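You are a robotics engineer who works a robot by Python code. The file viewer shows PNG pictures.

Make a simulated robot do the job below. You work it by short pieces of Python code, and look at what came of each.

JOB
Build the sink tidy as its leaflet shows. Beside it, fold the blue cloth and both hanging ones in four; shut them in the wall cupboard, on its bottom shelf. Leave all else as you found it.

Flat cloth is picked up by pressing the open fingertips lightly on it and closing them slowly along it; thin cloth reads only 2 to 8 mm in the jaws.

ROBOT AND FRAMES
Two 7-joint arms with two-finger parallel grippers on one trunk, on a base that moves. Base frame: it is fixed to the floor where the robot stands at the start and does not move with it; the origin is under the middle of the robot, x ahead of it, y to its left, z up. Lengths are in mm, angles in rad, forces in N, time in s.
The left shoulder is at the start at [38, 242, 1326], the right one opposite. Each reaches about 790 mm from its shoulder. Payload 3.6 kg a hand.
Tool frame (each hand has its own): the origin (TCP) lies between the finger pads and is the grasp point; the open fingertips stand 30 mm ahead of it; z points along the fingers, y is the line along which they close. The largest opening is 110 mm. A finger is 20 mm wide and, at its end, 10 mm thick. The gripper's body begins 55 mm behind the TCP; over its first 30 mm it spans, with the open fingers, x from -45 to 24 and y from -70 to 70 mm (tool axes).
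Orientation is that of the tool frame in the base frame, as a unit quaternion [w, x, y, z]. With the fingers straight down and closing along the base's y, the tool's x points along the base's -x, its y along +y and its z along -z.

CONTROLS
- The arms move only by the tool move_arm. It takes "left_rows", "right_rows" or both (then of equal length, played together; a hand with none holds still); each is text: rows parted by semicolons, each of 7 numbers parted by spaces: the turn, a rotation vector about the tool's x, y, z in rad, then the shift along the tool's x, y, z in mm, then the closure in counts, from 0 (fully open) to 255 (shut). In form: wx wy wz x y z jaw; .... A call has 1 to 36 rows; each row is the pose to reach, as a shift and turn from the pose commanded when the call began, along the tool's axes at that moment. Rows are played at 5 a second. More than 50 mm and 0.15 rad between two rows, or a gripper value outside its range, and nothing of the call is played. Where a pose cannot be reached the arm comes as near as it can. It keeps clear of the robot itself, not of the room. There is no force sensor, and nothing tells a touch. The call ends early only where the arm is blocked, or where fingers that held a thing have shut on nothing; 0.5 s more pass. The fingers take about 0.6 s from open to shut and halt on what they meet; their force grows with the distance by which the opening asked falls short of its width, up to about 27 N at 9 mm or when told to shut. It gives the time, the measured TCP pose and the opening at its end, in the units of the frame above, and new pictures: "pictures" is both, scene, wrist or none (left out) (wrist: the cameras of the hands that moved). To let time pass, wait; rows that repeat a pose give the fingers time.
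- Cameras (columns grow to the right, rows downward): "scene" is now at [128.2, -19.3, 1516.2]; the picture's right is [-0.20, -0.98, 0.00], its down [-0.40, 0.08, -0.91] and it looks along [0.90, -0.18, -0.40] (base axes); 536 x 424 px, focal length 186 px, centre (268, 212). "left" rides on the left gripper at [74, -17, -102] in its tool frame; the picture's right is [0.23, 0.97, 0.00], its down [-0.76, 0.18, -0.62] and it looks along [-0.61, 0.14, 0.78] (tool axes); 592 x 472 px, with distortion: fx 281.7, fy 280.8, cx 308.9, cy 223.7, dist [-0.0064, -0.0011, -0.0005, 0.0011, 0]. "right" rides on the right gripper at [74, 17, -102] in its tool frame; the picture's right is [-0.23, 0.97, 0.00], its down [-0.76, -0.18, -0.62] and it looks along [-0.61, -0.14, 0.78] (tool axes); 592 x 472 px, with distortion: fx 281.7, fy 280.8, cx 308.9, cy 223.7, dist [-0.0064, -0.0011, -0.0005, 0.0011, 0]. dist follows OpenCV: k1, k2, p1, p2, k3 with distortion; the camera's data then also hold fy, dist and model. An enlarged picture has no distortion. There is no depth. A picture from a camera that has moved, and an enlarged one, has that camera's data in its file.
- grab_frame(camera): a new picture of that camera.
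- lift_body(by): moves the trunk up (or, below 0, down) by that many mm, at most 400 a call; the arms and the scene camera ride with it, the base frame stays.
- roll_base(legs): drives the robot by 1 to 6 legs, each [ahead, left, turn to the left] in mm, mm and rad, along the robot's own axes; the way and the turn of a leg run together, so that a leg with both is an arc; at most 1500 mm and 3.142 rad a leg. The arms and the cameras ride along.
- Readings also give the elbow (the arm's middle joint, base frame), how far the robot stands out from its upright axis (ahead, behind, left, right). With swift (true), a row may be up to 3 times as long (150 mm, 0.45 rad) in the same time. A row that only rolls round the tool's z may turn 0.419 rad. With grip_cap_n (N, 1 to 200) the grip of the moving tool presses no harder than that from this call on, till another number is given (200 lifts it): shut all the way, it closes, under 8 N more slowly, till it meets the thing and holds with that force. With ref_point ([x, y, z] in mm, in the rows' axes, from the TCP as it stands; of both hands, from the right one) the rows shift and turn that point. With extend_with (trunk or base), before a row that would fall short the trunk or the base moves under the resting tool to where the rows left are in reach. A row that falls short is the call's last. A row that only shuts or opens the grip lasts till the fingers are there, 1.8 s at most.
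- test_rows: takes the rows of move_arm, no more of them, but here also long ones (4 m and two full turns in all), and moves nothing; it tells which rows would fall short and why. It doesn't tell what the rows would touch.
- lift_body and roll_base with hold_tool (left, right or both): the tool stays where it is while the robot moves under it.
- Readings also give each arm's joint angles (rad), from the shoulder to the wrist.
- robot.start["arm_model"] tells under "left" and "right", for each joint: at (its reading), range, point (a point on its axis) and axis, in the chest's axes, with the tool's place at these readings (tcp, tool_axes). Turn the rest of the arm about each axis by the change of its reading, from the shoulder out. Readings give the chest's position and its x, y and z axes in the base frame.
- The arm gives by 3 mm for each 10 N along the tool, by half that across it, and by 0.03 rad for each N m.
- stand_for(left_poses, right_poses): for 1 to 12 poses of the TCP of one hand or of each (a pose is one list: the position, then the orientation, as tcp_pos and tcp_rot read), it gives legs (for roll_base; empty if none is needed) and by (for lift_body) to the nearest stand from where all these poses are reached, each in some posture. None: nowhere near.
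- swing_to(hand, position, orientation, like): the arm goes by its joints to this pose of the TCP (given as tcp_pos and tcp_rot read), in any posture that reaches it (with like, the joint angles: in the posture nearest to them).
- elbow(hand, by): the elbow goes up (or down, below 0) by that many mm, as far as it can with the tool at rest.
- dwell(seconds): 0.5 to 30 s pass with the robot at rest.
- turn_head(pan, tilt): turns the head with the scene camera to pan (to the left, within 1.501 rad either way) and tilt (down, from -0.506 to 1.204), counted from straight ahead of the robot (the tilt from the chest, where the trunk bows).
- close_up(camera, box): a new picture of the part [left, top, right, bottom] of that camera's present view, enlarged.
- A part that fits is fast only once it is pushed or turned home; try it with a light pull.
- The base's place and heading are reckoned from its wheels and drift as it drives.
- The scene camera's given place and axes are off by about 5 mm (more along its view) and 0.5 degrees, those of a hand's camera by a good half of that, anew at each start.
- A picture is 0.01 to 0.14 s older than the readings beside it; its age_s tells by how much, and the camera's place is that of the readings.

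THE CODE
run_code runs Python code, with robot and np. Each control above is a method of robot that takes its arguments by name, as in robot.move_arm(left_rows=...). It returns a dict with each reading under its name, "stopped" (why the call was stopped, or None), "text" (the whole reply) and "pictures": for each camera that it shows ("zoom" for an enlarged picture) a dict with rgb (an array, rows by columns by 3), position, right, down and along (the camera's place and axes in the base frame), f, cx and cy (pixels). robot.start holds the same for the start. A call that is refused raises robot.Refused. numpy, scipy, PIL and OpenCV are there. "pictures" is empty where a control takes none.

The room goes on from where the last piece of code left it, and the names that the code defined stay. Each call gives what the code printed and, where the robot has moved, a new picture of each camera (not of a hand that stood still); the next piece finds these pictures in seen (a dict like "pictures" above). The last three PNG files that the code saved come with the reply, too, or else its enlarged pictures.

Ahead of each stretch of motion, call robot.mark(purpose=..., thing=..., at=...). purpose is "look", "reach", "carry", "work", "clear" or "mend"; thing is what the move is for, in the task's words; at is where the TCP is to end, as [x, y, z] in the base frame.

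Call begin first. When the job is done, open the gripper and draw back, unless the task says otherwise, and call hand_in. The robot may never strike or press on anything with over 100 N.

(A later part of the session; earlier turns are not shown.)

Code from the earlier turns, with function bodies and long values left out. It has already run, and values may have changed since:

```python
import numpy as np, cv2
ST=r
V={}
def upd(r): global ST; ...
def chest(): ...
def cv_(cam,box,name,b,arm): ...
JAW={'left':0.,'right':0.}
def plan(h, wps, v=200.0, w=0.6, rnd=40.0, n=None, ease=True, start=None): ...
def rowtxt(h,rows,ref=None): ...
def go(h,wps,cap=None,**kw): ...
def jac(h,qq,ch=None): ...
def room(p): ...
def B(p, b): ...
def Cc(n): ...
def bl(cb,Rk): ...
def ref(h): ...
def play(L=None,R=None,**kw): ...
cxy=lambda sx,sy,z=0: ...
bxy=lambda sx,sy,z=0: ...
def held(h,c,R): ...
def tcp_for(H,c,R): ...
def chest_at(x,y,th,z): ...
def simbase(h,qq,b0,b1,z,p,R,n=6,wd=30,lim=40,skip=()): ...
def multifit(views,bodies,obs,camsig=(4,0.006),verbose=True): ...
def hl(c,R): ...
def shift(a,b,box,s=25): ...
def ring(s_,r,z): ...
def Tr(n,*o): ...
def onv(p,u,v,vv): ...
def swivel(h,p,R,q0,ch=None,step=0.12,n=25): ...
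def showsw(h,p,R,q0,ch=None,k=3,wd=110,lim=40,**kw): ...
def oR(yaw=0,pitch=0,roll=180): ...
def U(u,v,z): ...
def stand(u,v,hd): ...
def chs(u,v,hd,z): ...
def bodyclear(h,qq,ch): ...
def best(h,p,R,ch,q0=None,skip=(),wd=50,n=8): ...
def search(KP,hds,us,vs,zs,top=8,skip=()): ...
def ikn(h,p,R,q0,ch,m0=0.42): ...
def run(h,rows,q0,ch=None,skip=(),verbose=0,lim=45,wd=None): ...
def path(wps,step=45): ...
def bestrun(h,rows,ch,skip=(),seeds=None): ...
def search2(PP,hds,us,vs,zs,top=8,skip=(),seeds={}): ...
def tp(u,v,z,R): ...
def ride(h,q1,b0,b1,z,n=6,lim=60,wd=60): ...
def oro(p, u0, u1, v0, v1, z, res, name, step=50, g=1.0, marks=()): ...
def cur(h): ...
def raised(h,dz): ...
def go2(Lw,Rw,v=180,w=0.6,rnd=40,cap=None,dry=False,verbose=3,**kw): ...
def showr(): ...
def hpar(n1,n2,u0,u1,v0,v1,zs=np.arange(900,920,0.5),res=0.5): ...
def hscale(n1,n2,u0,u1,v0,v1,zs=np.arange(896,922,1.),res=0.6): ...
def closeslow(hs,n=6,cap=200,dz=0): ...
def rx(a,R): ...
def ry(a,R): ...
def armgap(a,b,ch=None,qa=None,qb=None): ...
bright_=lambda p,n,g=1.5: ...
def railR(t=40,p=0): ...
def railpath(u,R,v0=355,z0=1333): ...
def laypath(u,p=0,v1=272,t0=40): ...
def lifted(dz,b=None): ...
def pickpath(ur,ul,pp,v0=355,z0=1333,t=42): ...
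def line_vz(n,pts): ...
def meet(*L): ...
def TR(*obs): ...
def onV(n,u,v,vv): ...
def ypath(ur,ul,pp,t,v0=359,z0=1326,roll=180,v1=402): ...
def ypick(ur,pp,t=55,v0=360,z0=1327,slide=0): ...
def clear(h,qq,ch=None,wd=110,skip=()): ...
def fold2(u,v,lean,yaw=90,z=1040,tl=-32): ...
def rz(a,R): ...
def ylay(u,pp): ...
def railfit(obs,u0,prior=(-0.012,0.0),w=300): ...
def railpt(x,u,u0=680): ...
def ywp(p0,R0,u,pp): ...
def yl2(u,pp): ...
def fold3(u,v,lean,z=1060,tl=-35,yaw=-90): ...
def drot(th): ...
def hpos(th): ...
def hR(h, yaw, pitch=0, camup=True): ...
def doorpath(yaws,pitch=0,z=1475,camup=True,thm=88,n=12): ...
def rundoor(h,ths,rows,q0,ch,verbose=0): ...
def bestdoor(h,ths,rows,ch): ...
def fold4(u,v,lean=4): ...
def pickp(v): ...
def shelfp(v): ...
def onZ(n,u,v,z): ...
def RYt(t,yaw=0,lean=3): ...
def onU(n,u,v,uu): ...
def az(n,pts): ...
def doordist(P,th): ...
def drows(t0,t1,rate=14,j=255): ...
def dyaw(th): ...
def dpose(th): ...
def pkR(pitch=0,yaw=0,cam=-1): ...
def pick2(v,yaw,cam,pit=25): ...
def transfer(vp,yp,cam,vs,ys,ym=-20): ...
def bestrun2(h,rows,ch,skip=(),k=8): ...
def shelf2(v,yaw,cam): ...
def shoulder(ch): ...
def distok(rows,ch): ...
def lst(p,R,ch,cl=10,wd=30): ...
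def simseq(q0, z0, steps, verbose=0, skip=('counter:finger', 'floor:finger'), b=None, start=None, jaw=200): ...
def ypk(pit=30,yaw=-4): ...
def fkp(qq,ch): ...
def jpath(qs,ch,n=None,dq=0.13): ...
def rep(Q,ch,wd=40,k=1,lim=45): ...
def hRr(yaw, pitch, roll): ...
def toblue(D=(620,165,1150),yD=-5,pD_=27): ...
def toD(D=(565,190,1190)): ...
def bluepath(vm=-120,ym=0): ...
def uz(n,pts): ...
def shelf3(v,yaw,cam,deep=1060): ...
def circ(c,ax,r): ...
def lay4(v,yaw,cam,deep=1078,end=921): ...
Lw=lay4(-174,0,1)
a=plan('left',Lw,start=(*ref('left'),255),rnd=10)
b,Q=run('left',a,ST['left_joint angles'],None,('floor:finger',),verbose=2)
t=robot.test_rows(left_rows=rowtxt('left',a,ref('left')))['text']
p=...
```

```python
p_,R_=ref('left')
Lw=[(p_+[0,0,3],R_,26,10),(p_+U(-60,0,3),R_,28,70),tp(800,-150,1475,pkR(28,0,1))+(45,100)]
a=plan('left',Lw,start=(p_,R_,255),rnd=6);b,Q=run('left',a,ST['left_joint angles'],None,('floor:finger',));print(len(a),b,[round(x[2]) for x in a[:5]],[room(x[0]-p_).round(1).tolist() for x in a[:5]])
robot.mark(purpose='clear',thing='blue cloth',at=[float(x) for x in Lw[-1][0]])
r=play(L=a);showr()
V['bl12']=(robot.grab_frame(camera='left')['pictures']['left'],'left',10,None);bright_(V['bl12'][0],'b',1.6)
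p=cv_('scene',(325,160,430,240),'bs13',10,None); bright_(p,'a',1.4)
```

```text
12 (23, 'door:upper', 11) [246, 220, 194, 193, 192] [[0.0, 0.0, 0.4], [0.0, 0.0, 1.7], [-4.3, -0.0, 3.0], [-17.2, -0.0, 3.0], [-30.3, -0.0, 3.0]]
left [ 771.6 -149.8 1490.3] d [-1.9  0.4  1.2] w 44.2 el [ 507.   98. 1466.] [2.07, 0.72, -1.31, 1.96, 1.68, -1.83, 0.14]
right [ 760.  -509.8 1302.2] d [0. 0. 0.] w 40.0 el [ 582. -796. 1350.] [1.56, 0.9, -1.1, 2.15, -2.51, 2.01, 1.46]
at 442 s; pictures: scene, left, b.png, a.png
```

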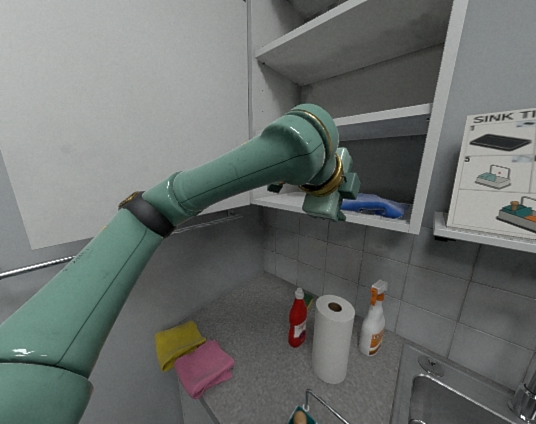

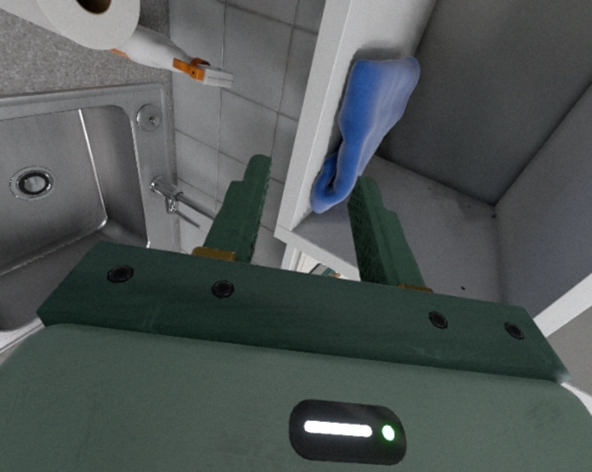

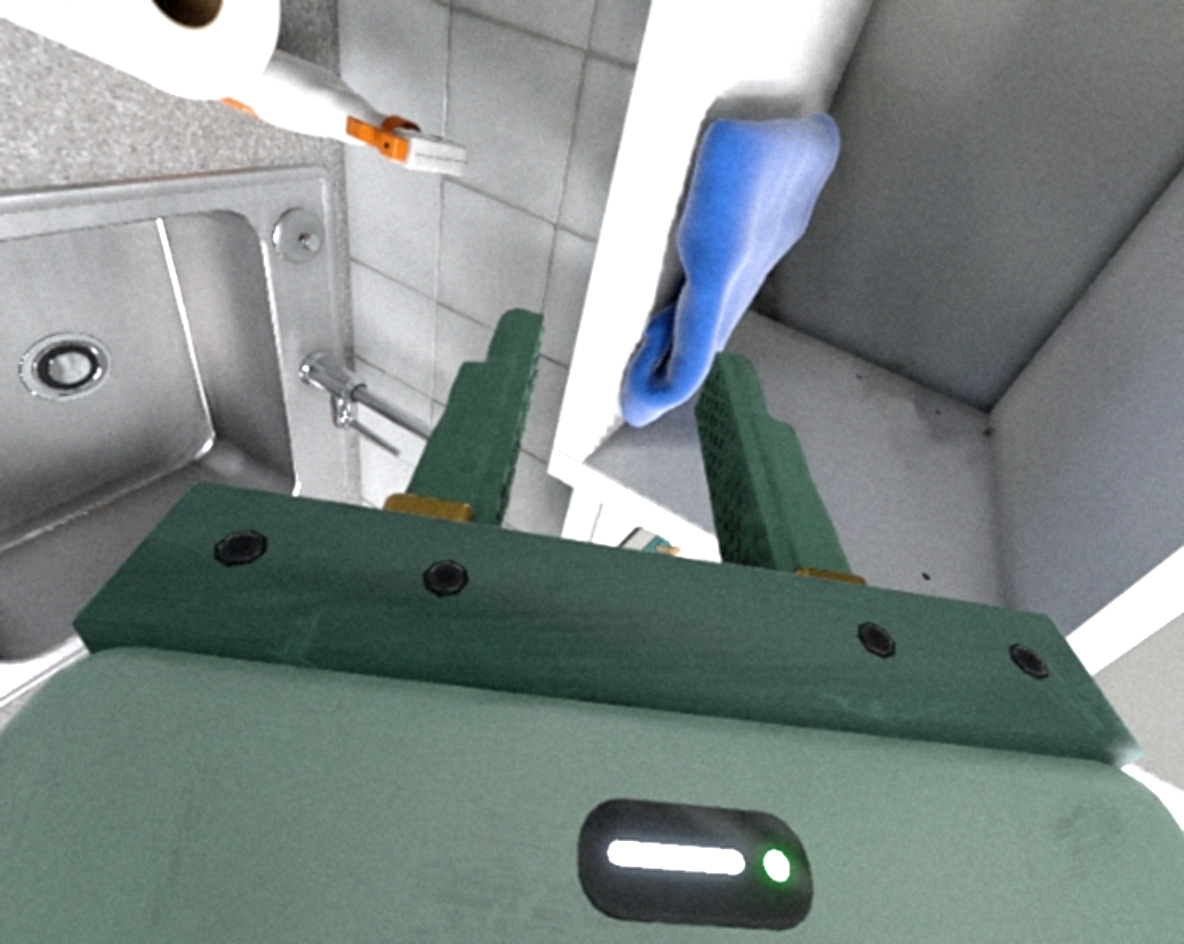

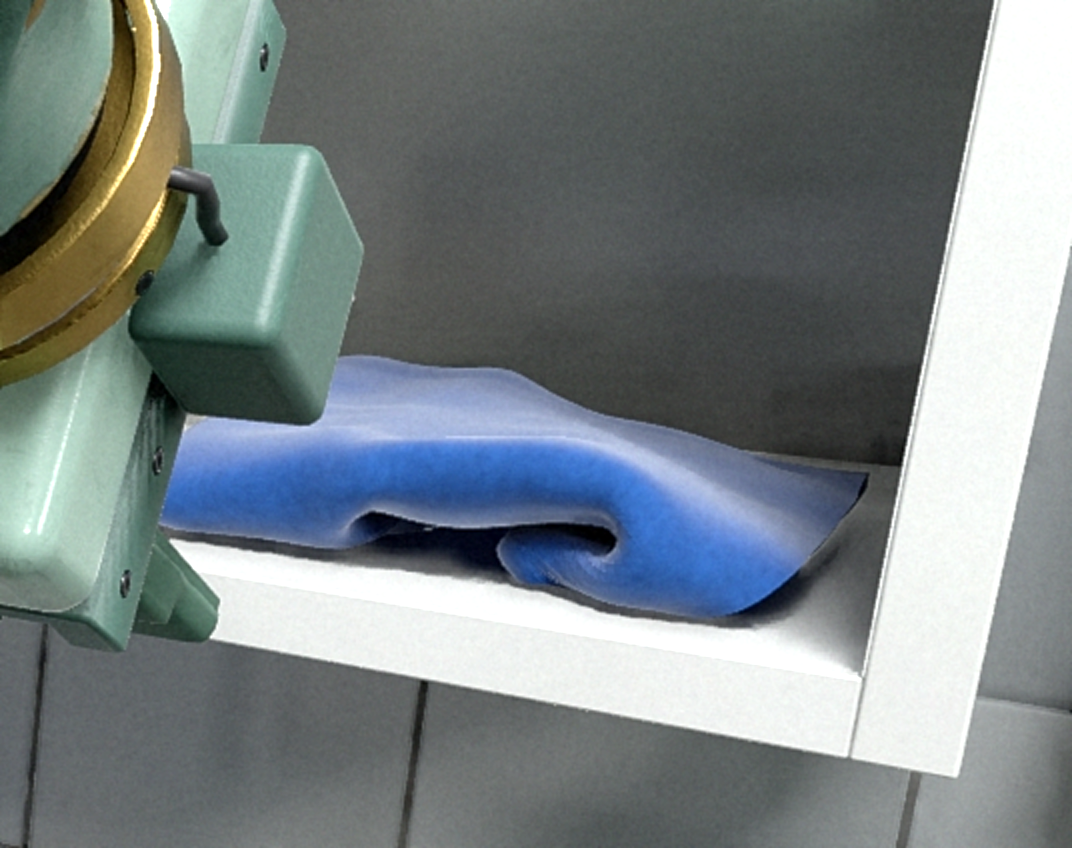

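```python
print('left-front',onZ('bl12',705,125,1445),'left-back',onZ('bl12',830,120,1465),'right-front',onZ('bs13',730,612,1439),'right-back',onZ('bs13',866,478,1446),'front mid',onZ('bs13',335,546,1439),onZ('bs13',530,583,1439))
print('floor edge',onZ('bs13',860,675,1437),onZ('bs13',220,565,1437))
def pinkP(v=186,pit=12):
    R=pkR(pit,0,1);return R,[tp(795,-125,1320,pkR(22,0,1)),tp(735,-10,1150,pkR(20,0,1)),tp(590,150,1020,pkR(16,0,1)),tp(512,v,935,R)]
for pit in (12,20):
    RP,W=pinkP(186,pit)
    a=plan('left',[w+(48,) for w in W],start=(*ref('left'),JAW['left']),v=190,rnd=50);b,Q=run('left',a,ST['left_joint angles'],None,('counter:finger',));print(pit,len(a),b,np.round(Q[-1],2))
    W2=[tp(576,186,915,RP),tp(610,186,960,RP),tp(690,150,1060,pkR(15,0,1)),tp(760,-20,1180,pkR(10,0,1)),tp(805,-90,1320,pkR(3,0,1)),tp(825,-60,1460,pkR(-3,0,1)),tp(830,-20,1570,pkR(-5,0,1)),tp(1065,-20,1570,pkR(-5,0,1)),tp(1030,-20,1515,pkR(15,0,1)),tp(950,-20,1458,pkR(25,0,1)),tp(865,-20,1460,pkR(25,0,1))]
    rws=[(p,R,230) for p,R,_ in path([W[-1]]+W2,35)];b,Q2=run('left',rws,Q[-1],None,('counter:finger','floor:finger'));print(b)
rep(Q2,chest(),wd=12,k=2)
```

```text
left-front [ 894.9 -101.6 1445. ] left-back [1033.4  -96.6 1465. ] right-front [ 906.9 -236.9 1439. ] right-back [1076.6 -249.8 1446. ] front mid [ 914. -151. 1439.] [ 905.5 -197.1 1439. ]
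floor edge [ 875.6 -263.  1437. ] [ 881.5 -132.9 1437. ]
12 22 (-8, 'door:upper', 3) [ 0.6  1.4 -2.1  1.6 -1.1 -1.6  1.9]
(-49, 'door:upper', 28)
20 22 (-8, 'door:upper', 3) [ 0.7  1.5 -2.1  1.7 -1.2 -1.4  1.8]
(-48, 'door:upper', 28)
0 [484. 186. 945.] dir [ 0.9 -0.  -0.3] el [ 288.  203. 1299.] [0.67, 1.49, -2.15, 1.67, -1.16, -1.37, 1.79] {} 330
2 [548. 186. 925.] dir [ 0.9 -0.  -0.3] el [ 316.  198. 1274.] [0.75, 1.38, -2.1, 1.57, -1.15, -1.22, 1.74] {} 325
4 [582. 186. 970.] dir [ 0.9 -0.  -0.3] el [ 300.  204. 1305.] [0.89, 1.5, -2.05, 1.7, -1.21, -1.01, 1.62] {} 324
6 [ 621.  168. 1019.] dir [ 0.9 -0.  -0.3] el [ 290.  206. 1321.] [0.99, 1.56, -1.98, 1.84, -1.16, -0.86, 1.45] {} 309
8 [ 661.  150. 1068.] dir [ 1.  -0.  -0.3] el [ 287.  206. 1328.] [1.08, 1.58, -1.89, 1.94, -1.03, -0.73, 1.25] {} 297
10 [ 681.  101. 1101.] dir [ 1.  -0.  -0.2] el [ 296.  206. 1326.] [1.12, 1.56, -1.84, 2.1, -0.73, -0.77, 0.94] {} 255
12 [ 701.   53. 1135.] dir [ 1.  -0.  -0.2] el [ 316.  205. 1320.] [1.18, 1.49, -1.79, 2.23, -0.44, -0.88, 0.71] {} 217
14 [ 721.    4. 1168.] dir [ 1.  -0.  -0.2] el [ 351.  201. 1311.] [1.24, 1.38, -1.75, 2.31, -0.19, -1.05, 0.57] {'door': (44, 'upper')} 184
16 [ 739.  -34. 1212.] dir [ 1.  -0.  -0.1] el [ 386.  193. 1310.] [1.32, 1.27, -1.68, 2.37, 0.03, -1.2, 0.48] {} 164
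18 [ 757.  -62. 1267.] dir [ 1.  -0.  -0.1] el [ 418.  183. 1319.] [1.42, 1.18, -1.61, 2.38, 0.23, -1.31, 0.42] {'door': (36, 'upper')} 156
20 [ 775.  -90. 1322.] dir [ 1.   0.  -0.1] el [ 453.  167. 1333.] [1.52, 1.06, -1.53, 2.35, 0.4, -1.42, 0.38] {'door': (23, 'upper')} 154
22 [ 783.  -78. 1376.] dir [ 1.  0. -0.] el [ 447.  171. 1354.] [1.64, 1.08, -1.48, 2.32, 0.51, -1.35, 0.29] {'door': (2, 'upper'), 'dh': (39, 'upper')} 165
24 [ 791.  -66. 1431.] dir [1. 0. 0.] el [ 444.  172. 1374.] [1.74, 1.09, -1.43, 2.25, 0.61, -1.28, 0.19] {'door': (-17, 'upper'), 'dh': (20, 'upper')} 176
26 [ 796.  -50. 1486.] dir [ 1.  -0.   0.1] el [ 439.  172. 1393.] [1.85, 1.09, -1.39, 2.16, 0.73, -1.2, 0.07] {'door': (-35, 'upper'), 'dh': (3, 'upper')} 191
28 [ 799.  -30. 1540.] dir [ 1.  -0.   0.1] el [ 434.  170. 1411.] [1.96, 1.09, -1.36, 2.04, 0.87, -1.13, -0.09] {'door': (-48, 'upper'), 'dh': (-11, 'upper')} 211
30 [ 834.  -20. 1567.] dir [1.  0.  0.1] el [ 454.  157. 1422.] [1.98, 1.0, -1.37, 1.85, 0.89, -1.04, -0.2] {'door': (-36, 'upper'), 'dh': (3, 'upper')} 238
32 [ 901.  -20. 1567.] dir [1.  0.  0.1] el [ 495.  127. 1427.] [1.94, 0.84, -1.39, 1.57, 0.81, -0.88, -0.3] {'door': (-6, 'upper')} 255
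34 [ 968.  -20. 1567.] dir [1.  0.  0.1] el [ 535.   84. 1435.] [1.93, 0.65, -1.43, 1.22, 0.79, -0.68, -0.44] {'ceil': (16, 'body'), 'door': (37, 'upper')} 242
36 [1035.  -20. 1567.] dir [1.  0.  0.1] el [ 575.    5. 1451.] [1.96, 0.37, -1.55, 0.65, 1.07, -0.37, -0.85] {'ceil': (16, 'body')} 197
38 [1001.  -20. 1523.] dir [ 1.   0.  -0.3] el [ 556.   37. 1461.] [2.01, 0.48, -1.55, 0.87, 1.45, -0.83, -0.89] {'floor': (32, 'body'), 'ceil': (38, 'body')} 211
40 [ 949.  -20. 1488.] dir [ 0.9  0.  -0.4] el [ 523.   86. 1457.] [2.04, 0.67, -1.6, 1.24, 1.46, -1.01, -0.65] {'floor': (12, 'body'), 'door': (35, 'upper')} 240
42 [ 894.  -20. 1471.] dir [ 0.9 -0.  -0.4] el [ 489.  121. 1455.] [2.09, 0.82, -1.63, 1.52, 1.49, -1.14, -0.5] {'door': (0, 'upper')} 253
44 [ 838.  -20. 1473.] dir [ 0.9 -0.  -0.4] el [ 452.  148. 1452.] [2.16, 0.96, -1.63, 1.76, 1.51, -1.25, -0.37] {'door': (-27, 'upper'), 'dh': (5, 'upper')} 244
at 442 s; pictures: none, as the robot has not moved
```

```python
RP,W=pinkP(186,16)
W2=[tp(576,186,915,RP),tp(610,186,960,RP),tp(690,150,1060,pkR(15,0,1)),tp(770,-10,1180,pkR(10,0,1)),tp(815,-80,1320,pkR(3,0,1)),tp(828,-60,1460,pkR(-3,0,1)),tp(832,-20,1570,pkR(-5,0,1)),tp(1065,-20,1570,pkR(-5,0,1)),tp(1030,-20,1520,pkR(15,0,1)),tp(950,-20,1460,pkR(28,0,1)),tp(865,-20,1462,pkR(28,0,1))]
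for dz in (-80,-120,-160,-200):
    q1=raised('left',dz)
    a=plan('left',[w+(48,) for w in W],start=(*ref('left'),JAW['left']),v=190,rnd=50);b,Q=run('left',a,q1,None,('counter:finger',))
    rws=[(p,R,230) for p,R,_ in path([W[-1]]+W2,35)];b2,Q2=run('left',rws,Q[-1],None,('counter:finger','floor:finger'))
    print(dz,np.round(q1,2).tolist(),room(jac('left',q1)[0][3]).round(),b,np.round(Q[-1],2).tolist(),b2,np.round(Q2[-1],2).tolist(),round(np.abs(np.diff(Q+Q2,axis=0)).max(),2))
    if dz==-160: QQ=Q+Q2
rep(QQ,chest(),wd=12,k=3)
```

```text
-80 [1.67, 0.53, -0.8, 1.96, 1.7, -2.32, 0.2] [ 564.   60. 1384.] (5, 'lim:', 8) [-0.25, 1.45, -1.16, 1.61, -1.27, -1.37, 1.8] (16, 'ceil:body', 33) [1.58, 0.77, -0.77, 1.71, 1.5, -1.81, -0.42] 0.34
-120 [1.53, 0.38, -0.58, 1.96, 1.74, -2.63, 0.26] [ 587.   21. 1347.] (5, 'lim:', 8) [-0.73, 0.4, 0.59, 1.61, -0.94, 0.74, -0.5] (16, 'ceil:body', 33) [1.48, 0.68, -0.59, 1.71, 1.46, -1.94, -0.43] 0.34
-160 [1.47, 0.29, -0.49, 1.96, 1.79, -2.81, 0.32] [ 596.   -2. 1331.] (5, 'lim:', 8) [-0.76, 0.45, 0.54, 1.61, -0.8, 0.69, -0.58] (16, 'ceil:body', 33) [1.48, 0.68, -0.58, 1.71, 1.46, -1.95, -0.43] 0.34
-200 [1.47, 0.29, -0.49, 1.96, 1.79, -2.81, 0.32] [ 596.   -2. 1331.] (5, 'lim:', 8) [-0.76, 0.45, 0.54, 1.61, -0.8, 0.69, -0.58] (16, 'ceil:body', 33) [1.48, 0.68, -0.58, 1.71, 1.46, -1.95, -0.43] 0.34
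0 [ 773. -148. 1480.] dir [ 0.9 -0.  -0.5] el [ 593.    7. 1324.] [1.45, 0.32, -0.51, 1.98, 1.73, -2.71, 0.26] {} 151
3 [ 769. -132. 1379.] dir [ 0.9  0.  -0.4] el [ 551.   40. 1227.] [1.09, 0.45, -0.52, 2.24, 1.28, -2.33, -0.02] {} 143
6 [ 749.  -90. 1280.] dir [ 0.9  0.  -0.4] el [ 453.   94. 1161.] [0.68, 0.68, -0.46, 2.4, 0.89, -1.84, -0.26] {} 141
9 [ 717.  -30. 1190.] dir [ 0.9  0.  -0.3] el [ 329.  147. 1165.] [0.17, 0.95, -0.29, 2.42, 0.53, -1.25, -0.36] {} 158
12 [ 664.   37. 1121.] dir [ 0.9 -0.  -0.3] el [ 223.  160. 1203.] [-0.5, 1.06, 0.1, 2.35, 0.12, -0.7, -0.32] {} 190
15 [ 599.  108. 1063.] dir [ 1.  -0.  -0.3] el [ 140.  117. 1199.] [-0.84, 0.83, 0.39, 2.16, -0.02, -0.15, -0.61] {} 247
18 [531. 164. 996.] dir [ 1.   0.  -0.3] el [ 107.   72. 1179.] [-0.87, 0.64, 0.45, 1.86, -0.45, 0.34, -0.56] {} 232
21 [483. 186. 943.] dir [ 1.   0.  -0.3] el [ 108.   26. 1140.] [-0.76, 0.45, 0.54, 1.61, -0.8, 0.69, -0.58] {} 187
24 [547. 186. 923.] dir [ 1.   0.  -0.3] el [ 157.   35. 1109.] [-0.55, 0.48, 0.44, 1.51, -0.92, 0.62, -0.48] {} 188
27 [601. 177. 993.] dir [ 1.   0.  -0.3] el [ 162.   84. 1142.] [-0.6, 0.68, 0.37, 1.74, -0.91, 0.3, -0.1] {} 237
30 [ 661.  150. 1068.] dir [ 1.   0.  -0.3] el [ 205.  160. 1214.] [-0.63, 1.05, 0.23, 1.94, -0.73, -0.14, 0.26] {} 289
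33 [ 695.   81. 1118.] dir [ 1.  -0.  -0.2] el [ 257.  189. 1252.] [-0.43, 1.27, -0.05, 2.15, -0.42, -0.55, 0.3] {} 241
36 [ 729.   13. 1168.] dir [ 1.   0.  -0.2] el [ 307.  181. 1223.] [0.1, 1.19, -0.43, 2.28, -0.04, -0.84, 0.03] {} 196
39 [ 758.  -38. 1240.] dir [ 1.  -0.  -0.1] el [ 369.  158. 1193.] [0.44, 1.01, -0.55, 2.34, 0.25, -1.11, -0.16] {} 174
42 [ 785.  -80. 1322.] dir [ 1.  -0.  -0.1] el [ 445.  122. 1189.] [0.74, 0.81, -0.6, 2.31, 0.44, -1.37, -0.25] {} 166
45 [ 795.  -65. 1424.] dir [1. 0. 0.] el [ 483.  123. 1235.] [1.0, 0.79, -0.54, 2.24, 0.67, -1.44, -0.32] {} 180
48 [ 800.  -40. 1513.] dir [ 1.  -0.   0.1] el [ 505.  124. 1286.] [1.23, 0.78, -0.5, 2.09, 0.87, -1.46, -0.43] {} 202
51 [ 835.  -20. 1567.] dir [ 1.  -0.   0.1] el [ 528.  108. 1320.] [1.4, 0.71, -0.51, 1.84, 0.91, -1.37, -0.6] {} 237
54 [ 935.  -20. 1567.] dir [1.  0.  0.1] el [ 566.   61. 1339.] [1.5, 0.52, -0.6, 1.4, 0.75, -1.06, -0.83] {'ceil': (25, 'body')} 239
57 [1035.  -20. 1567.] dir [1.  0.  0.1] el [ 595.  -14. 1406.] [1.73, 0.27, -0.71, 0.64, 0.78, -0.59, -1.23] {'ceil': (16, 'body')} 198
60 [ 975.  -20. 1510.] dir [ 0.9  0.  -0.3] el [ 584.   25. 1381.] [1.65, 0.39, -0.65, 1.04, 1.06, -1.37, -0.94] {'floor': (25, 'body')} 219
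63 [ 895.  -20. 1475.] dir [ 0.9 -0.  -0.5] el [ 560.   70. 1346.] [1.52, 0.56, -0.61, 1.46, 1.31, -1.79, -0.62] {} 244
65 [ 839.  -20. 1476.] dir [ 0.9 -0.  -0.5] el [ 537.  100. 1338.] [1.48, 0.68, -0.58, 1.71, 1.46, -1.95, -0.43] {} 245
at 442 s; pictures: none, as the robot has not moved
```

```python
W=[tp(805,-120,1330,pkR(20,0,1)),tp(750,0,1160,pkR(18,0,1)),tp(600,150,1020,pkR(16,0,1)),tp(510,186,940,RP)]
robot.mark(purpose='reach',thing='pink cloth',at=[float(x) for x in tp(576,186,915,RP)[0]])
r=upd(robot.elbow(hand='left',by=-85));showr()
a=plan('left',[w+(48,) for w in W],start=(*ref('left'),JAW['left']),v=190,rnd=50);b,Q=run('left',a,ST['left_joint angles'],None,('counter:finger',),verbose=3);print(b)
t=robot.test_rows(left_rows=rowtxt('left',a,ref('left')))['text'];print(t)
if 'short' not in t and b[0]>3:
    r=play(L=a);showr()
    V['pl1']=(robot.grab_frame(camera='left')['pictures']['left'],'left',10,None);bright_(V['pl1'][0],'b',1.5)
    p=cv_('scene',(325,160,430,240),'bs14',10,None); bright_(p,'a',1.3)
```

```text
left [ 771.7 -150.6 1490.2] d [-1.8 -0.4  1.1] w 44.2 el [ 567.   56. 1381.] [1.64, 0.52, -0.78, 1.96, 1.7, -2.35, 0.2]
right [ 759.9 -509.6 1302.1] d [0. 0. 0.] w 40.0 el [ 581. -795. 1352.] [1.55, 0.91, -1.1, 2.15, -2.51, 2.0, 1.46]
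l 0 [ 774. -148. 1480.] el [ 566.   59. 1369.] [1.6, 0.53, -0.76, 1.99, 1.66, -2.33, 0.18] {}
l 3 [ 776. -128. 1379.] el [ 533.   88. 1269.] [1.21, 0.64, -0.71, 2.23, 1.22, -2.07, 0.02] {}
l 6 [ 758.  -80. 1283.] el [ 441.  141. 1219.] [0.82, 0.9, -0.68, 2.37, 0.81, -1.62, -0.13] {'lim': (18, '')}
l 9 [ 729.  -17. 1194.] el [ 341.  184. 1239.] [0.4, 1.2, -0.62, 2.37, 0.37, -1.1, -0.07] {'lim': (19, '')}
l 12 [ 674.   48. 1124.] el [ 291.  205. 1317.] [-0.14, 1.52, -0.49, 2.3, -0.34, -0.84, 0.55] {'lim': (33, '')}
l 15 [ 607.  114. 1062.] el [ 298.  207. 1359.] [-0.34, 1.69, -0.7, 2.12, -0.91, -1.03, 1.28] {'door': (25, 'upper')}
l 18 [534. 165. 996.] el [ 279.  205. 1325.] [-0.44, 1.58, -0.85, 1.84, -1.18, -1.23, 1.63] {}
l 21 [481. 186. 948.] el [ 255.  197. 1287.] [-0.48, 1.44, -0.9, 1.62, -1.31, -1.33, 1.79] {}
(14, 'lim:', 7)
every row is in reach
left [480.5 186.  948.6] d [-0.6  0.1  0.3] w 47.3 el [ 262.  199. 1288.] [-0.33, 1.45, -1.09, 1.62, -1.27, -1.37, 1.8]
right [ 759.8 -509.5 1302.3] d [0. 0. 0.] w 40.0 el [ 581. -795. 1352.] [1.55, 0.91, -1.1, 2.15, -2.51, 2.0, 1.46]
at 449 s; pictures: scene, left, b.png, a.png
```

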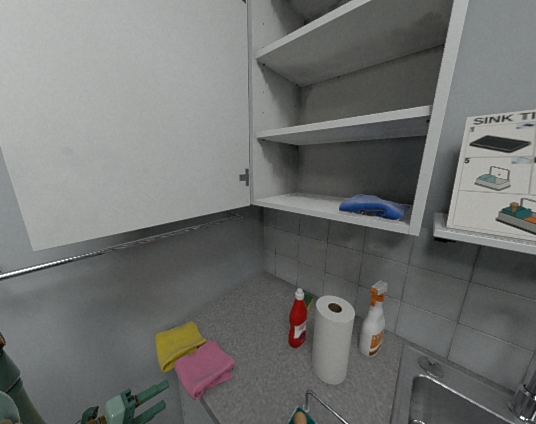

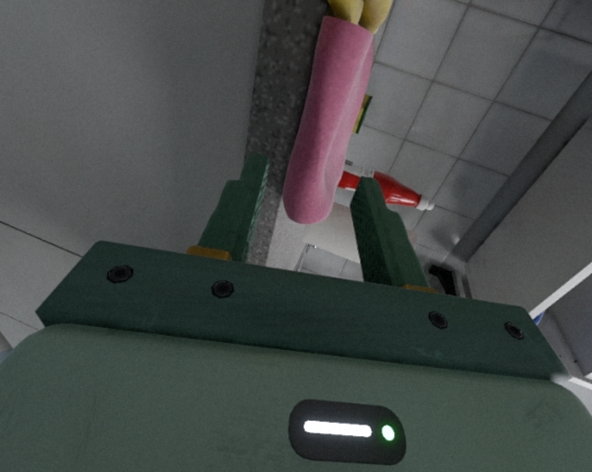

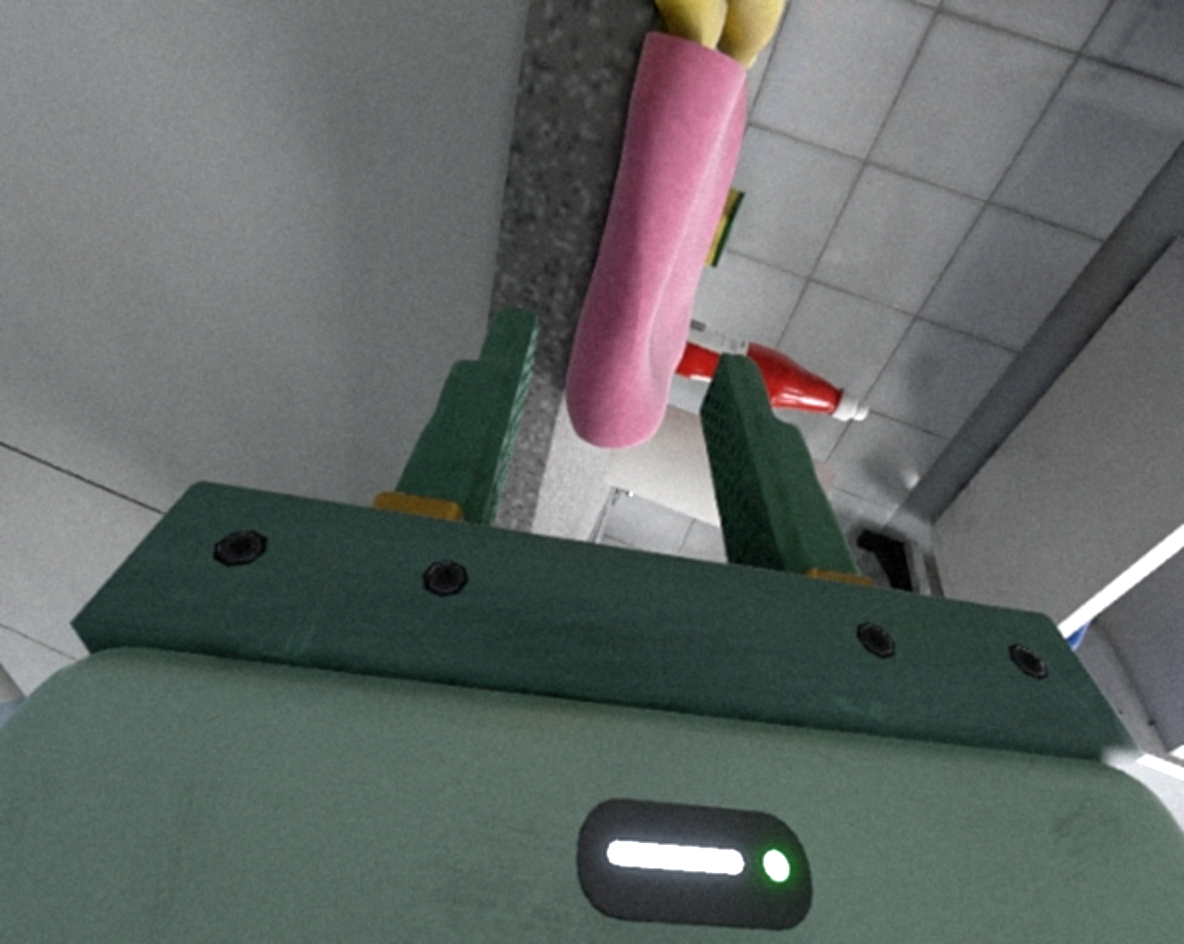

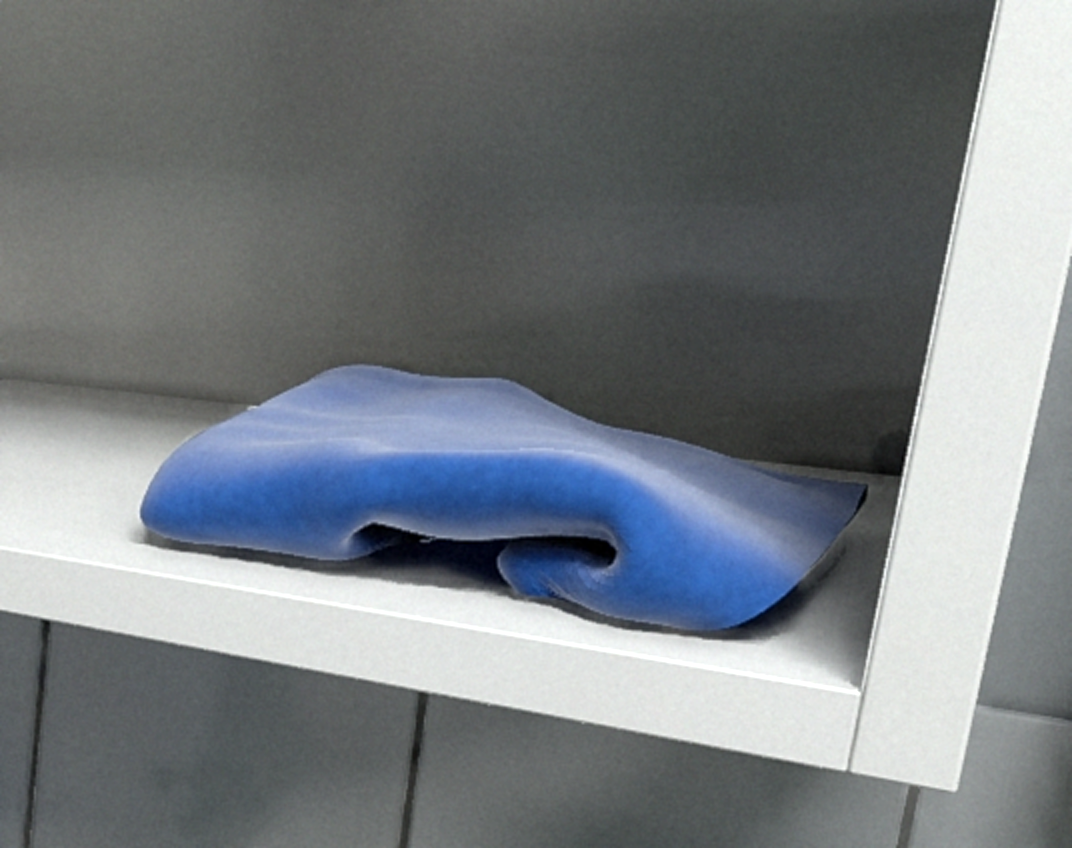

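```python
print('top edge',uz('pl1',[(560,395),(533,528)]),[onU('pl1',*x,577) for x in ((560,395),(533,528))])
print('slab bottom',[onU('pl1',*x,578) for x in ((528,5),(510,160),(492,305))])
print('spine low',[onU('pl1',*x,557) for x in ((645,40),(615,190),(585,310),(567,400))])
print('top',[onU('pl1',*x,585) for x in ((746,70),(715,220),(688,330))])
print('ends',onU('pl1',700,40,560),onU('pl1',610,447,562))
```

```text
top edge (array([377.6, 260. , 958.3]), [(np.float64(-14.7), 129), (np.float64(-14.8), 47)]) [array([577. , 124.5, 905.9]), array([577. ,  39.1, 905.5])]
slab bottom [array([578. , 254.3, 872.2]), array([578. , 210.2, 871.6]), array([578. , 154.4, 870.3])]
spine low [array([557. , 254.7, 915. ]), array([557. , 216.5, 915.6]), array([557. , 175.6, 914. ]), array([557. , 137. , 914.3])]
top [array([585. , 253.8, 940.7]), array([585. , 210.3, 945.9]), array([585. , 168.6, 949.2])]
ends [560.  258.  928.8] [562.  118.7 935. ]
at 449 s; pictures: none, as the robot has not moved
```

```python
Lw=[tp(540,188,934,RP)+(58,70),tp(573,188,923,RP)+(58,45)]
r=go('left',Lw,rnd=8);showr()
p_,R_=ref('left')
rows=[(p_+[0,0,-5*i/3],R_,JAW['left']+(255-JAW['left'])*i/3) for i in range(1,4)]
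r=play(L=rows);showr()
RP8=pkR(9,0,1)
if ST['left_gripper_width']>6:
    robot.mark(purpose='work',thing='pink cloth',at=[float(x) for x in tp(546,188,916,RP8)[0]])
    r=go('left',[tp(546,188,916,RP8)+(0,45)]);showr()
    p=cv_('scene',(145,310,265,406),'ps20',10,None); bright_(p,'a',1.4)
```

```text
left [544.1 188.6 931.9] d [0.  0.6 0.6] w 58.3 el [ 269.  191. 1259.] [-0.17, 1.36, -1.03, 1.53, -1.39, -1.11, 1.73]
right [ 759.8 -509.5 1302.3] d [0. 0. 0.] w 40.0 el [ 581. -795. 1352.] [1.55, 0.91, -1.1, 2.15, -2.51, 2.0, 1.46]
left [543.8 188.3 927.5] d [-0.4  0.3  1.2] w 8.1 el [ 268.  189. 1253.] [-0.16, 1.34, -1.03, 1.51, -1.4, -1.12, 1.74]
right [ 759.6 -509.9 1302.3] d [0. 0. 0.] w 40.0 el [ 581. -795. 1352.] [1.55, 0.91, -1.1, 2.15, -2.51, 2.0, 1.46]
left [515.9 187.6 921.4] d [-0.5 -0.3  0.7] w 7.9 el [ 256.  180. 1231.] [-0.24, 1.26, -1.02, 1.4, -1.41, -1.35, 1.87]
right [ 759.8 -509.5 1302.3] d [0. 0. 0.] w 40.0 el [ 581. -795. 1352.] [1.55, 0.91, -1.1, 2.15, -2.51, 2.0, 1.46]
at 454 s; pictures: scene, left, a.png
```

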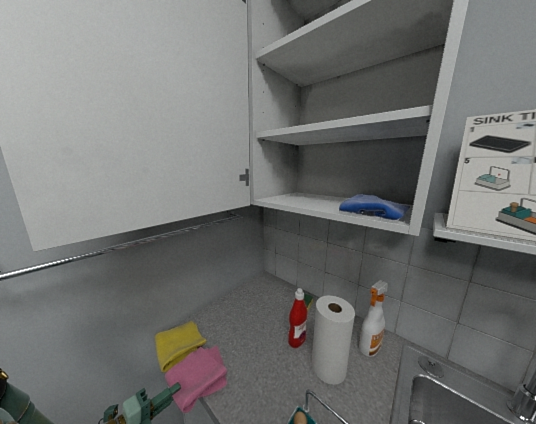

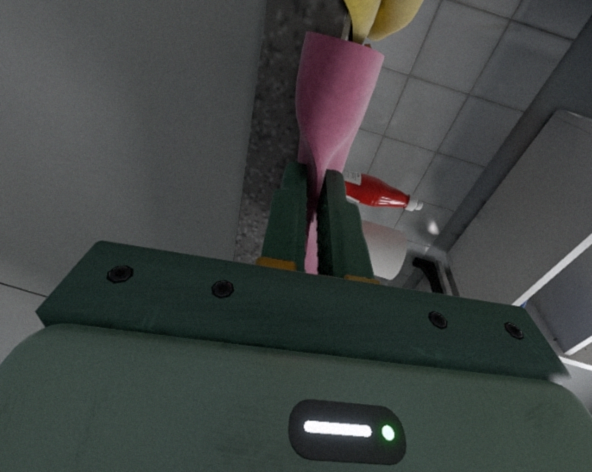

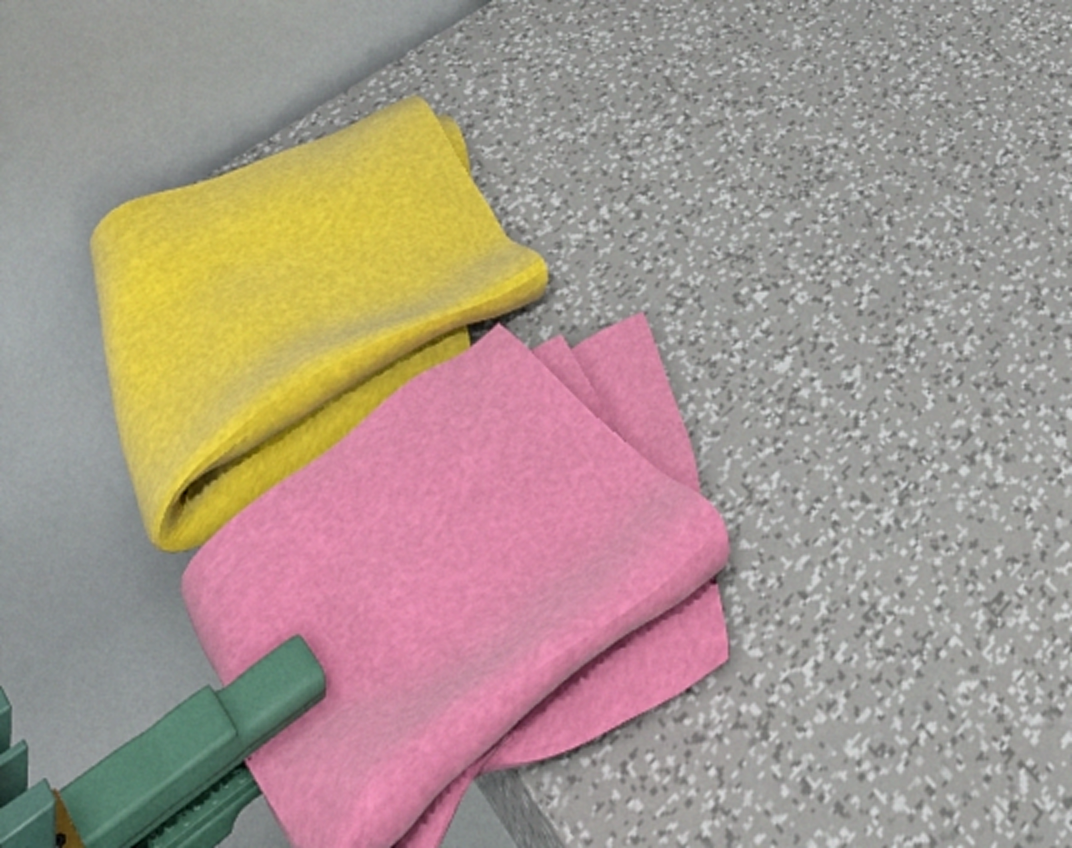

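```python
p=cv_('scene',(150,325,260,420),'ps21',10,None); oro(Cc('ps21'),490,730,60,320,915,0.3,'a',g=1.4); oro(Cc('ps21'),490,730,60,320,932,0.3,'b',g=1.4)
```

```text
at 454 s; pictures: a.png, b.png
```

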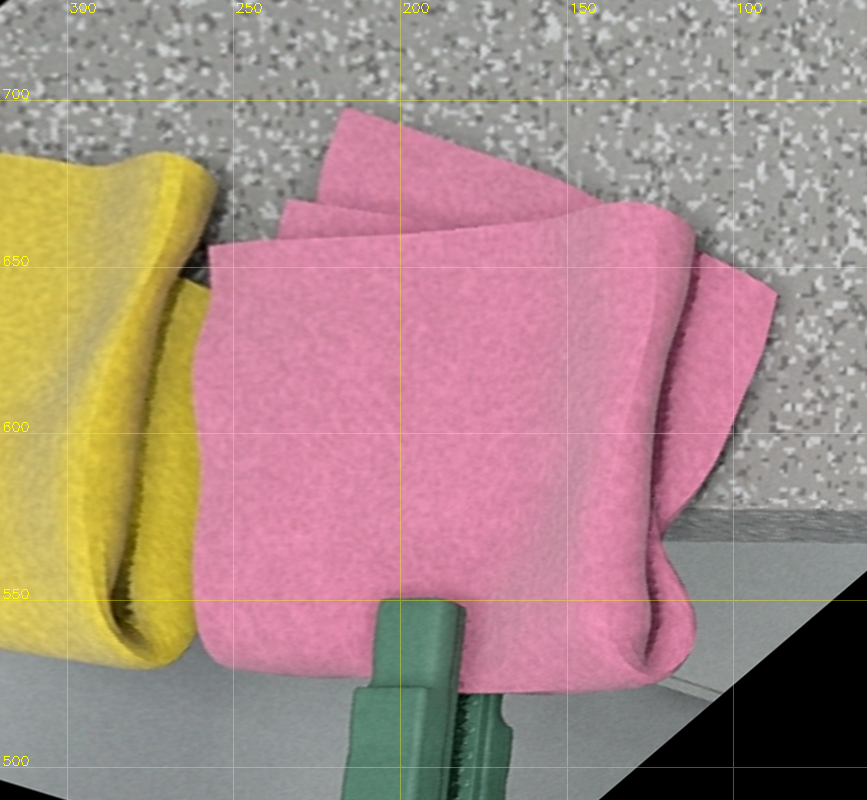

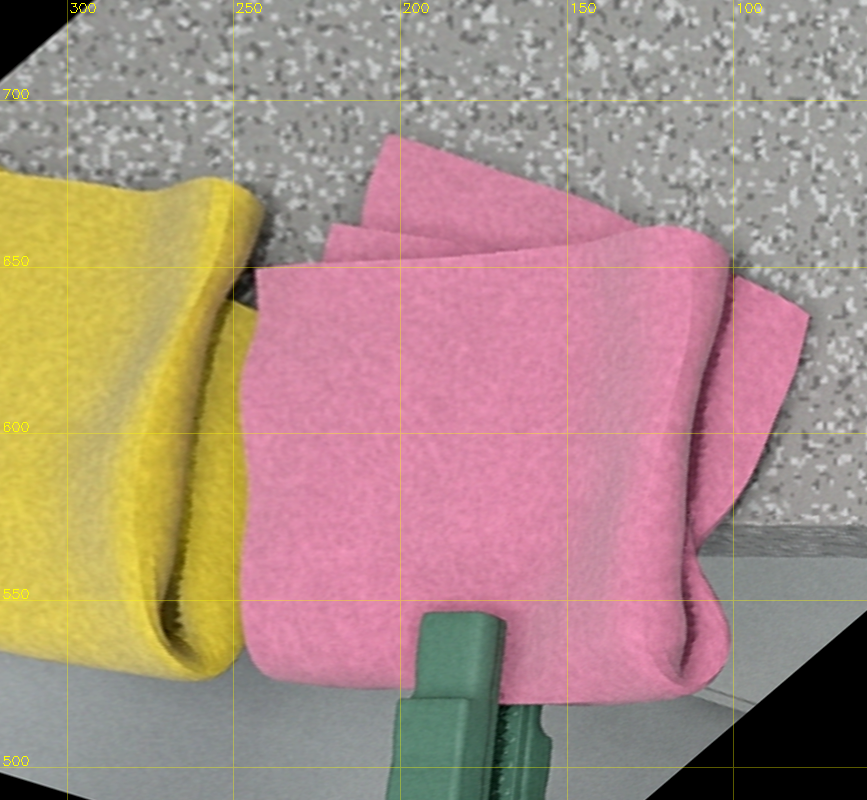

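```python
for pit in (40,50,60):
    Wm=[tp(590,188,965,pkR(25,0,1)),tp(690,186,1065,pkR(pit,0,1)),tp(750,186,1068,pkR(pit,0,1)),tp(725,186,1035,pkR(pit,0,1)),tp(660,186,985,pkR(pit-3,0,1)),tp(600,187,940,pkR(30,0,1)),tp(548,188,918,RP8)]
    a=plan('left',[w+(0,) for w in Wm],start=(*ref('left'),255),v=90,rnd=20);b,Q=run('left',a,ST['left_joint angles'],None,('counter:finger',));print(pit,len(a),b,np.round(Q[-1],2).tolist(),round(np.abs(np.diff(Q,axis=0)).max(),2))
    if pit==50: QQ=Q
rep(QQ,chest(),wd=10,k=2)
```

```text
40 33 (-59, 'door:upper', 15) [-0.6, 1.09, -0.4, 1.4, -1.82, -1.06, 1.88] 0.2
50 34 (-62, 'door:upper', 19) [-0.38, 1.22, -0.79, 1.4, -1.53, -1.25, 1.86] 0.57
60 34 (-63, 'door:upper', 11) [-0.56, 1.13, -0.48, 1.4, -1.74, -1.11, 1.87] 0.26
0 [519. 188. 924.] dir [ 1.  -0.  -0.2] el [ 257.  182. 1236.] [-0.23, 1.28, -1.02, 1.42, -1.41, -1.31, 1.85] {} 325
2 [538. 188. 948.] dir [ 1.   0.  -0.3] el [ 269.  197. 1278.] [-0.21, 1.42, -1.02, 1.6, -1.34, -1.13, 1.72] {} 327
4 [561. 188. 975.] dir [ 0.9 -0.  -0.4] el [ 281.  205. 1321.] [-0.16, 1.56, -1.0, 1.76, -1.26, -0.9, 1.58] {} 326
6 [ 585.  188. 1000.] dir [ 0.9 -0.  -0.5] el [ 288.  207. 1352.] [-0.11, 1.66, -0.94, 1.85, -1.17, -0.68, 1.44] {'door': (36, 'upper')} 326
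8 [ 609.  187. 1025.] dir [ 0.8 -0.  -0.6] el [ 293.  206. 1376.] [-0.08, 1.73, -0.85, 1.91, -1.01, -0.45, 1.24] {'door': (18, 'upper')} 328
10 [ 634.  187. 1050.] dir [ 0.8 -0.  -0.7] el [ 308.  203. 1400.] [-0.21, 1.8, -0.61, 1.93, -0.65, -0.27, 0.89] {'door': (-6, 'upper'), 'dh': (42, 'upper')} 328
12 [ 658.  186. 1075.] dir [ 0.7  0.  -0.7] el [ 349.  190. 1441.] [-0.43, 1.98, -0.37, 1.91, -0.42, -0.18, 0.82] {'door': (-49, 'upper'), 'dh': (-8, 'fore')} 321
14 [ 688.  186. 1089.] dir [ 0.6  0.  -0.8] el [ 384.  176. 1459.] [-0.57, 2.1, -0.23, 1.83, -0.36, -0.1, 0.84] {'door': (-55, 'upper'), 'dh': (-30, 'upper')} 307
16 [ 720.  186. 1089.] dir [ 0.6  0.  -0.8] el [ 409.  169. 1453.] [-0.71, 2.14, -0.09, 1.74, -0.34, -0.05, 0.86] {'door': (-48, 'upper'), 'dh': (-28, 'upper')} 299
18 [ 714.  186. 1069.] dir [ 0.6 -0.  -0.8] el [ 406.  176. 1436.] [-0.77, 2.09, -0.04, 1.73, -0.19, -0.08, 0.68] {'door': (-55, 'upper'), 'dh': (-34, 'upper')} 306
20 [ 689.  186. 1045.] dir [ 0.7 -0.  -0.8] el [ 380.  191. 1412.] [-0.78, 1.97, -0.03, 1.77, -0.07, -0.14, 0.47] {'door': (-57, 'upper'), 'dh': (-21, 'upper')} 321
22 [ 661.  186. 1024.] dir [ 0.7 -0.  -0.7] el [ 344.  203. 1382.] [-0.74, 1.81, -0.04, 1.81, 0.02, -0.18, 0.24] {'door': (-22, 'upper'), 'dh': (23, 'upper')} 330
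24 [ 633.  186. 1002.] dir [ 0.7  0.  -0.7] el [ 303.  207. 1348.] [-0.54, 1.64, -0.24, 1.83, -0.11, -0.2, 0.21] {'door': (28, 'upper')} 330
26 [606. 187. 980.] dir [ 0.8 -0.  -0.6] el [ 289.  207. 1333.] [-0.23, 1.59, -0.68, 1.81, -1.01, -0.38, 1.11] {} 328
28 [578. 187. 959.] dir [ 0.9 -0.  -0.5] el [ 280.  204. 1312.] [-0.29, 1.53, -0.76, 1.74, -1.26, -0.64, 1.43] {} 325
30 [548. 187. 940.] dir [ 0.9 -0.  -0.3] el [ 262.  195. 1274.] [-0.36, 1.4, -0.8, 1.61, -1.41, -0.96, 1.65] {} 326
32 [522. 188. 925.] dir [ 1.   0.  -0.2] el [ 243.  179. 1233.] [-0.38, 1.24, -0.8, 1.43, -1.51, -1.22, 1.83] {} 323
33 [518. 188. 923.] dir [ 1.   0.  -0.2] el [ 241.  175. 1227.] [-0.38, 1.22, -0.79, 1.4, -1.53, -1.25, 1.86] {} 320
at 454 s; pictures: none, as the robot has not moved
```

```python
def mendP(pit): return [tp(585,188,965,pkR(22,0,1)),tp(665,186,1068,pkR(pit,0,1)),tp(715,186,1068,pkR(pit,0,1)),tp(695,186,1035,pkR(pit,0,1)),tp(645,186,985,pkR(pit-3,0,1)),tp(595,187,940,pkR(25,0,1)),tp(548,188,918,RP8)]
W2=[tp(575,188,915,RP8),tp(610,186,960,RP8),tp(690,150,1060,pkR(10,0,1)),tp(770,-10,1180,pkR(8,0,1)),tp(815,-80,1320,pkR(3,0,1)),tp(828,-60,1460,pkR(0,0,1)),tp(832,-20,1565,pkR(0,0,1)),tp(1065,-20,1565,pkR(0,0,1)),tp(1030,-20,1520,pkR(15,0,1)),tp(950,-20,1460,pkR(28,0,1)),tp(865,-20,1462,pkR(28,0,1))]
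for dz in (-60,-100,-130,-160):
  q1=raised('left',dz)
  for pit in (35,45):
    a=plan('left',[w+(0,) for w in mendP(pit)],start=(*ref('left'),255),v=90,rnd=20);b,Q=run('left',a,q1,None,('counter:finger',))
    a2=plan('left',[w+(0,) for w in W2],start=a[-1],v=150,rnd=30);b2,Q2=run('left',a2,Q[-1],None,('counter:finger','floor:finger'))
    print(dz,pit,np.round(q1,2).tolist(),room(jac('left',q1)[0][3]).round(),b,np.round(Q[-1],2).tolist(),round(np.abs(np.diff(Q,axis=0)).max(),2),b2,np.round(Q2[-1],2).tolist(),round(np.abs(np.diff(Q2,axis=0)).max(),2))
```

```text
-60 35 [-0.69, 0.87, -0.04, 1.4, -2.31, -0.86, 2.04] [ 166.  119. 1180.] (29, 'lim:', 8) [-0.69, 0.84, 0.01, 1.4, -2.39, -0.83, 2.08] 0.18 (-99, 'reach:', 14) [1.48, 0.69, -0.61, 1.72, 1.46, -1.93, -0.43] 2.92
-60 45 [-0.69, 0.87, -0.04, 1.4, -2.31, -0.86, 2.04] [ 166.  119. 1180.] (23, 'lim:', 8) [-0.67, 0.96, -0.16, 1.4, -2.11, -0.92, 1.96] 0.22 (-99, 'reach:', 14) [1.45, 0.66, -0.55, 1.72, 1.45, -1.97, -0.44] 3.03
-100 35 [-0.69, 0.87, -0.04, 1.4, -2.31, -0.86, 2.04] [ 166.  119. 1180.] (29, 'lim:', 8) [-0.69, 0.84, 0.01, 1.4, -2.39, -0.83, 2.08] 0.18 (-99, 'reach:', 14) [1.48, 0.69, -0.61, 1.72, 1.46, -1.93, -0.43] 2.92
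-100 45 [-0.69, 0.87, -0.04, 1.4, -2.31, -0.86, 2.04] [ 166.  119. 1180.] (23, 'lim:', 8) [-0.67, 0.96, -0.16, 1.4, -2.11, -0.92, 1.96] 0.22 (-99, 'reach:', 14) [1.45, 0.66, -0.55, 1.72, 1.45, -1.97, -0.44] 3.03
-130 35 [-0.69, 0.87, -0.04, 1.4, -2.31, -0.86, 2.04] [ 166.  119. 1180.] (29, 'lim:', 8) [-0.69, 0.84, 0.01, 1.4, -2.39, -0.83, 2.08] 0.18 (-99, 'reach:', 14) [1.48, 0.69, -0.61, 1.72, 1.46, -1.93, -0.43] 2.92
-130 45 [-0.69, 0.87, -0.04, 1.4, -2.31, -0.86, 2.04] [ 166.  119. 1180.] (23, 'lim:', 8) [-0.67, 0.96, -0.16, 1.4, -2.11, -0.92, 1.96] 0.22 (-99, 'reach:', 14) [1.45, 0.66, -0.55, 1.72, 1.45, -1.97, -0.44] 3.03
-160 35 [-0.69, 0.87, -0.04, 1.4, -2.31, -0.86, 2.04] [ 166.  119. 1180.] (29, 'lim:', 8) [-0.69, 0.84, 0.01, 1.4, -2.39, -0.83, 2.08] 0.18 (-99, 'reach:', 14) [1.48, 0.69, -0.61, 1.72, 1.46, -1.93, -0.43] 2.92
-160 45 [-0.69, 0.87, -0.04, 1.4, -2.31, -0.86, 2.04] [ 166.  119. 1180.] (23, 'lim:', 8) [-0.67, 0.96, -0.16, 1.4, -2.11, -0.92, 1.96] 0.22 (-99, 'reach:', 14) [1.45, 0.66, -0.55, 1.72, 1.45, -1.97, -0.44] 3.03
at 454 s; pictures: none, as the robot has not moved
```

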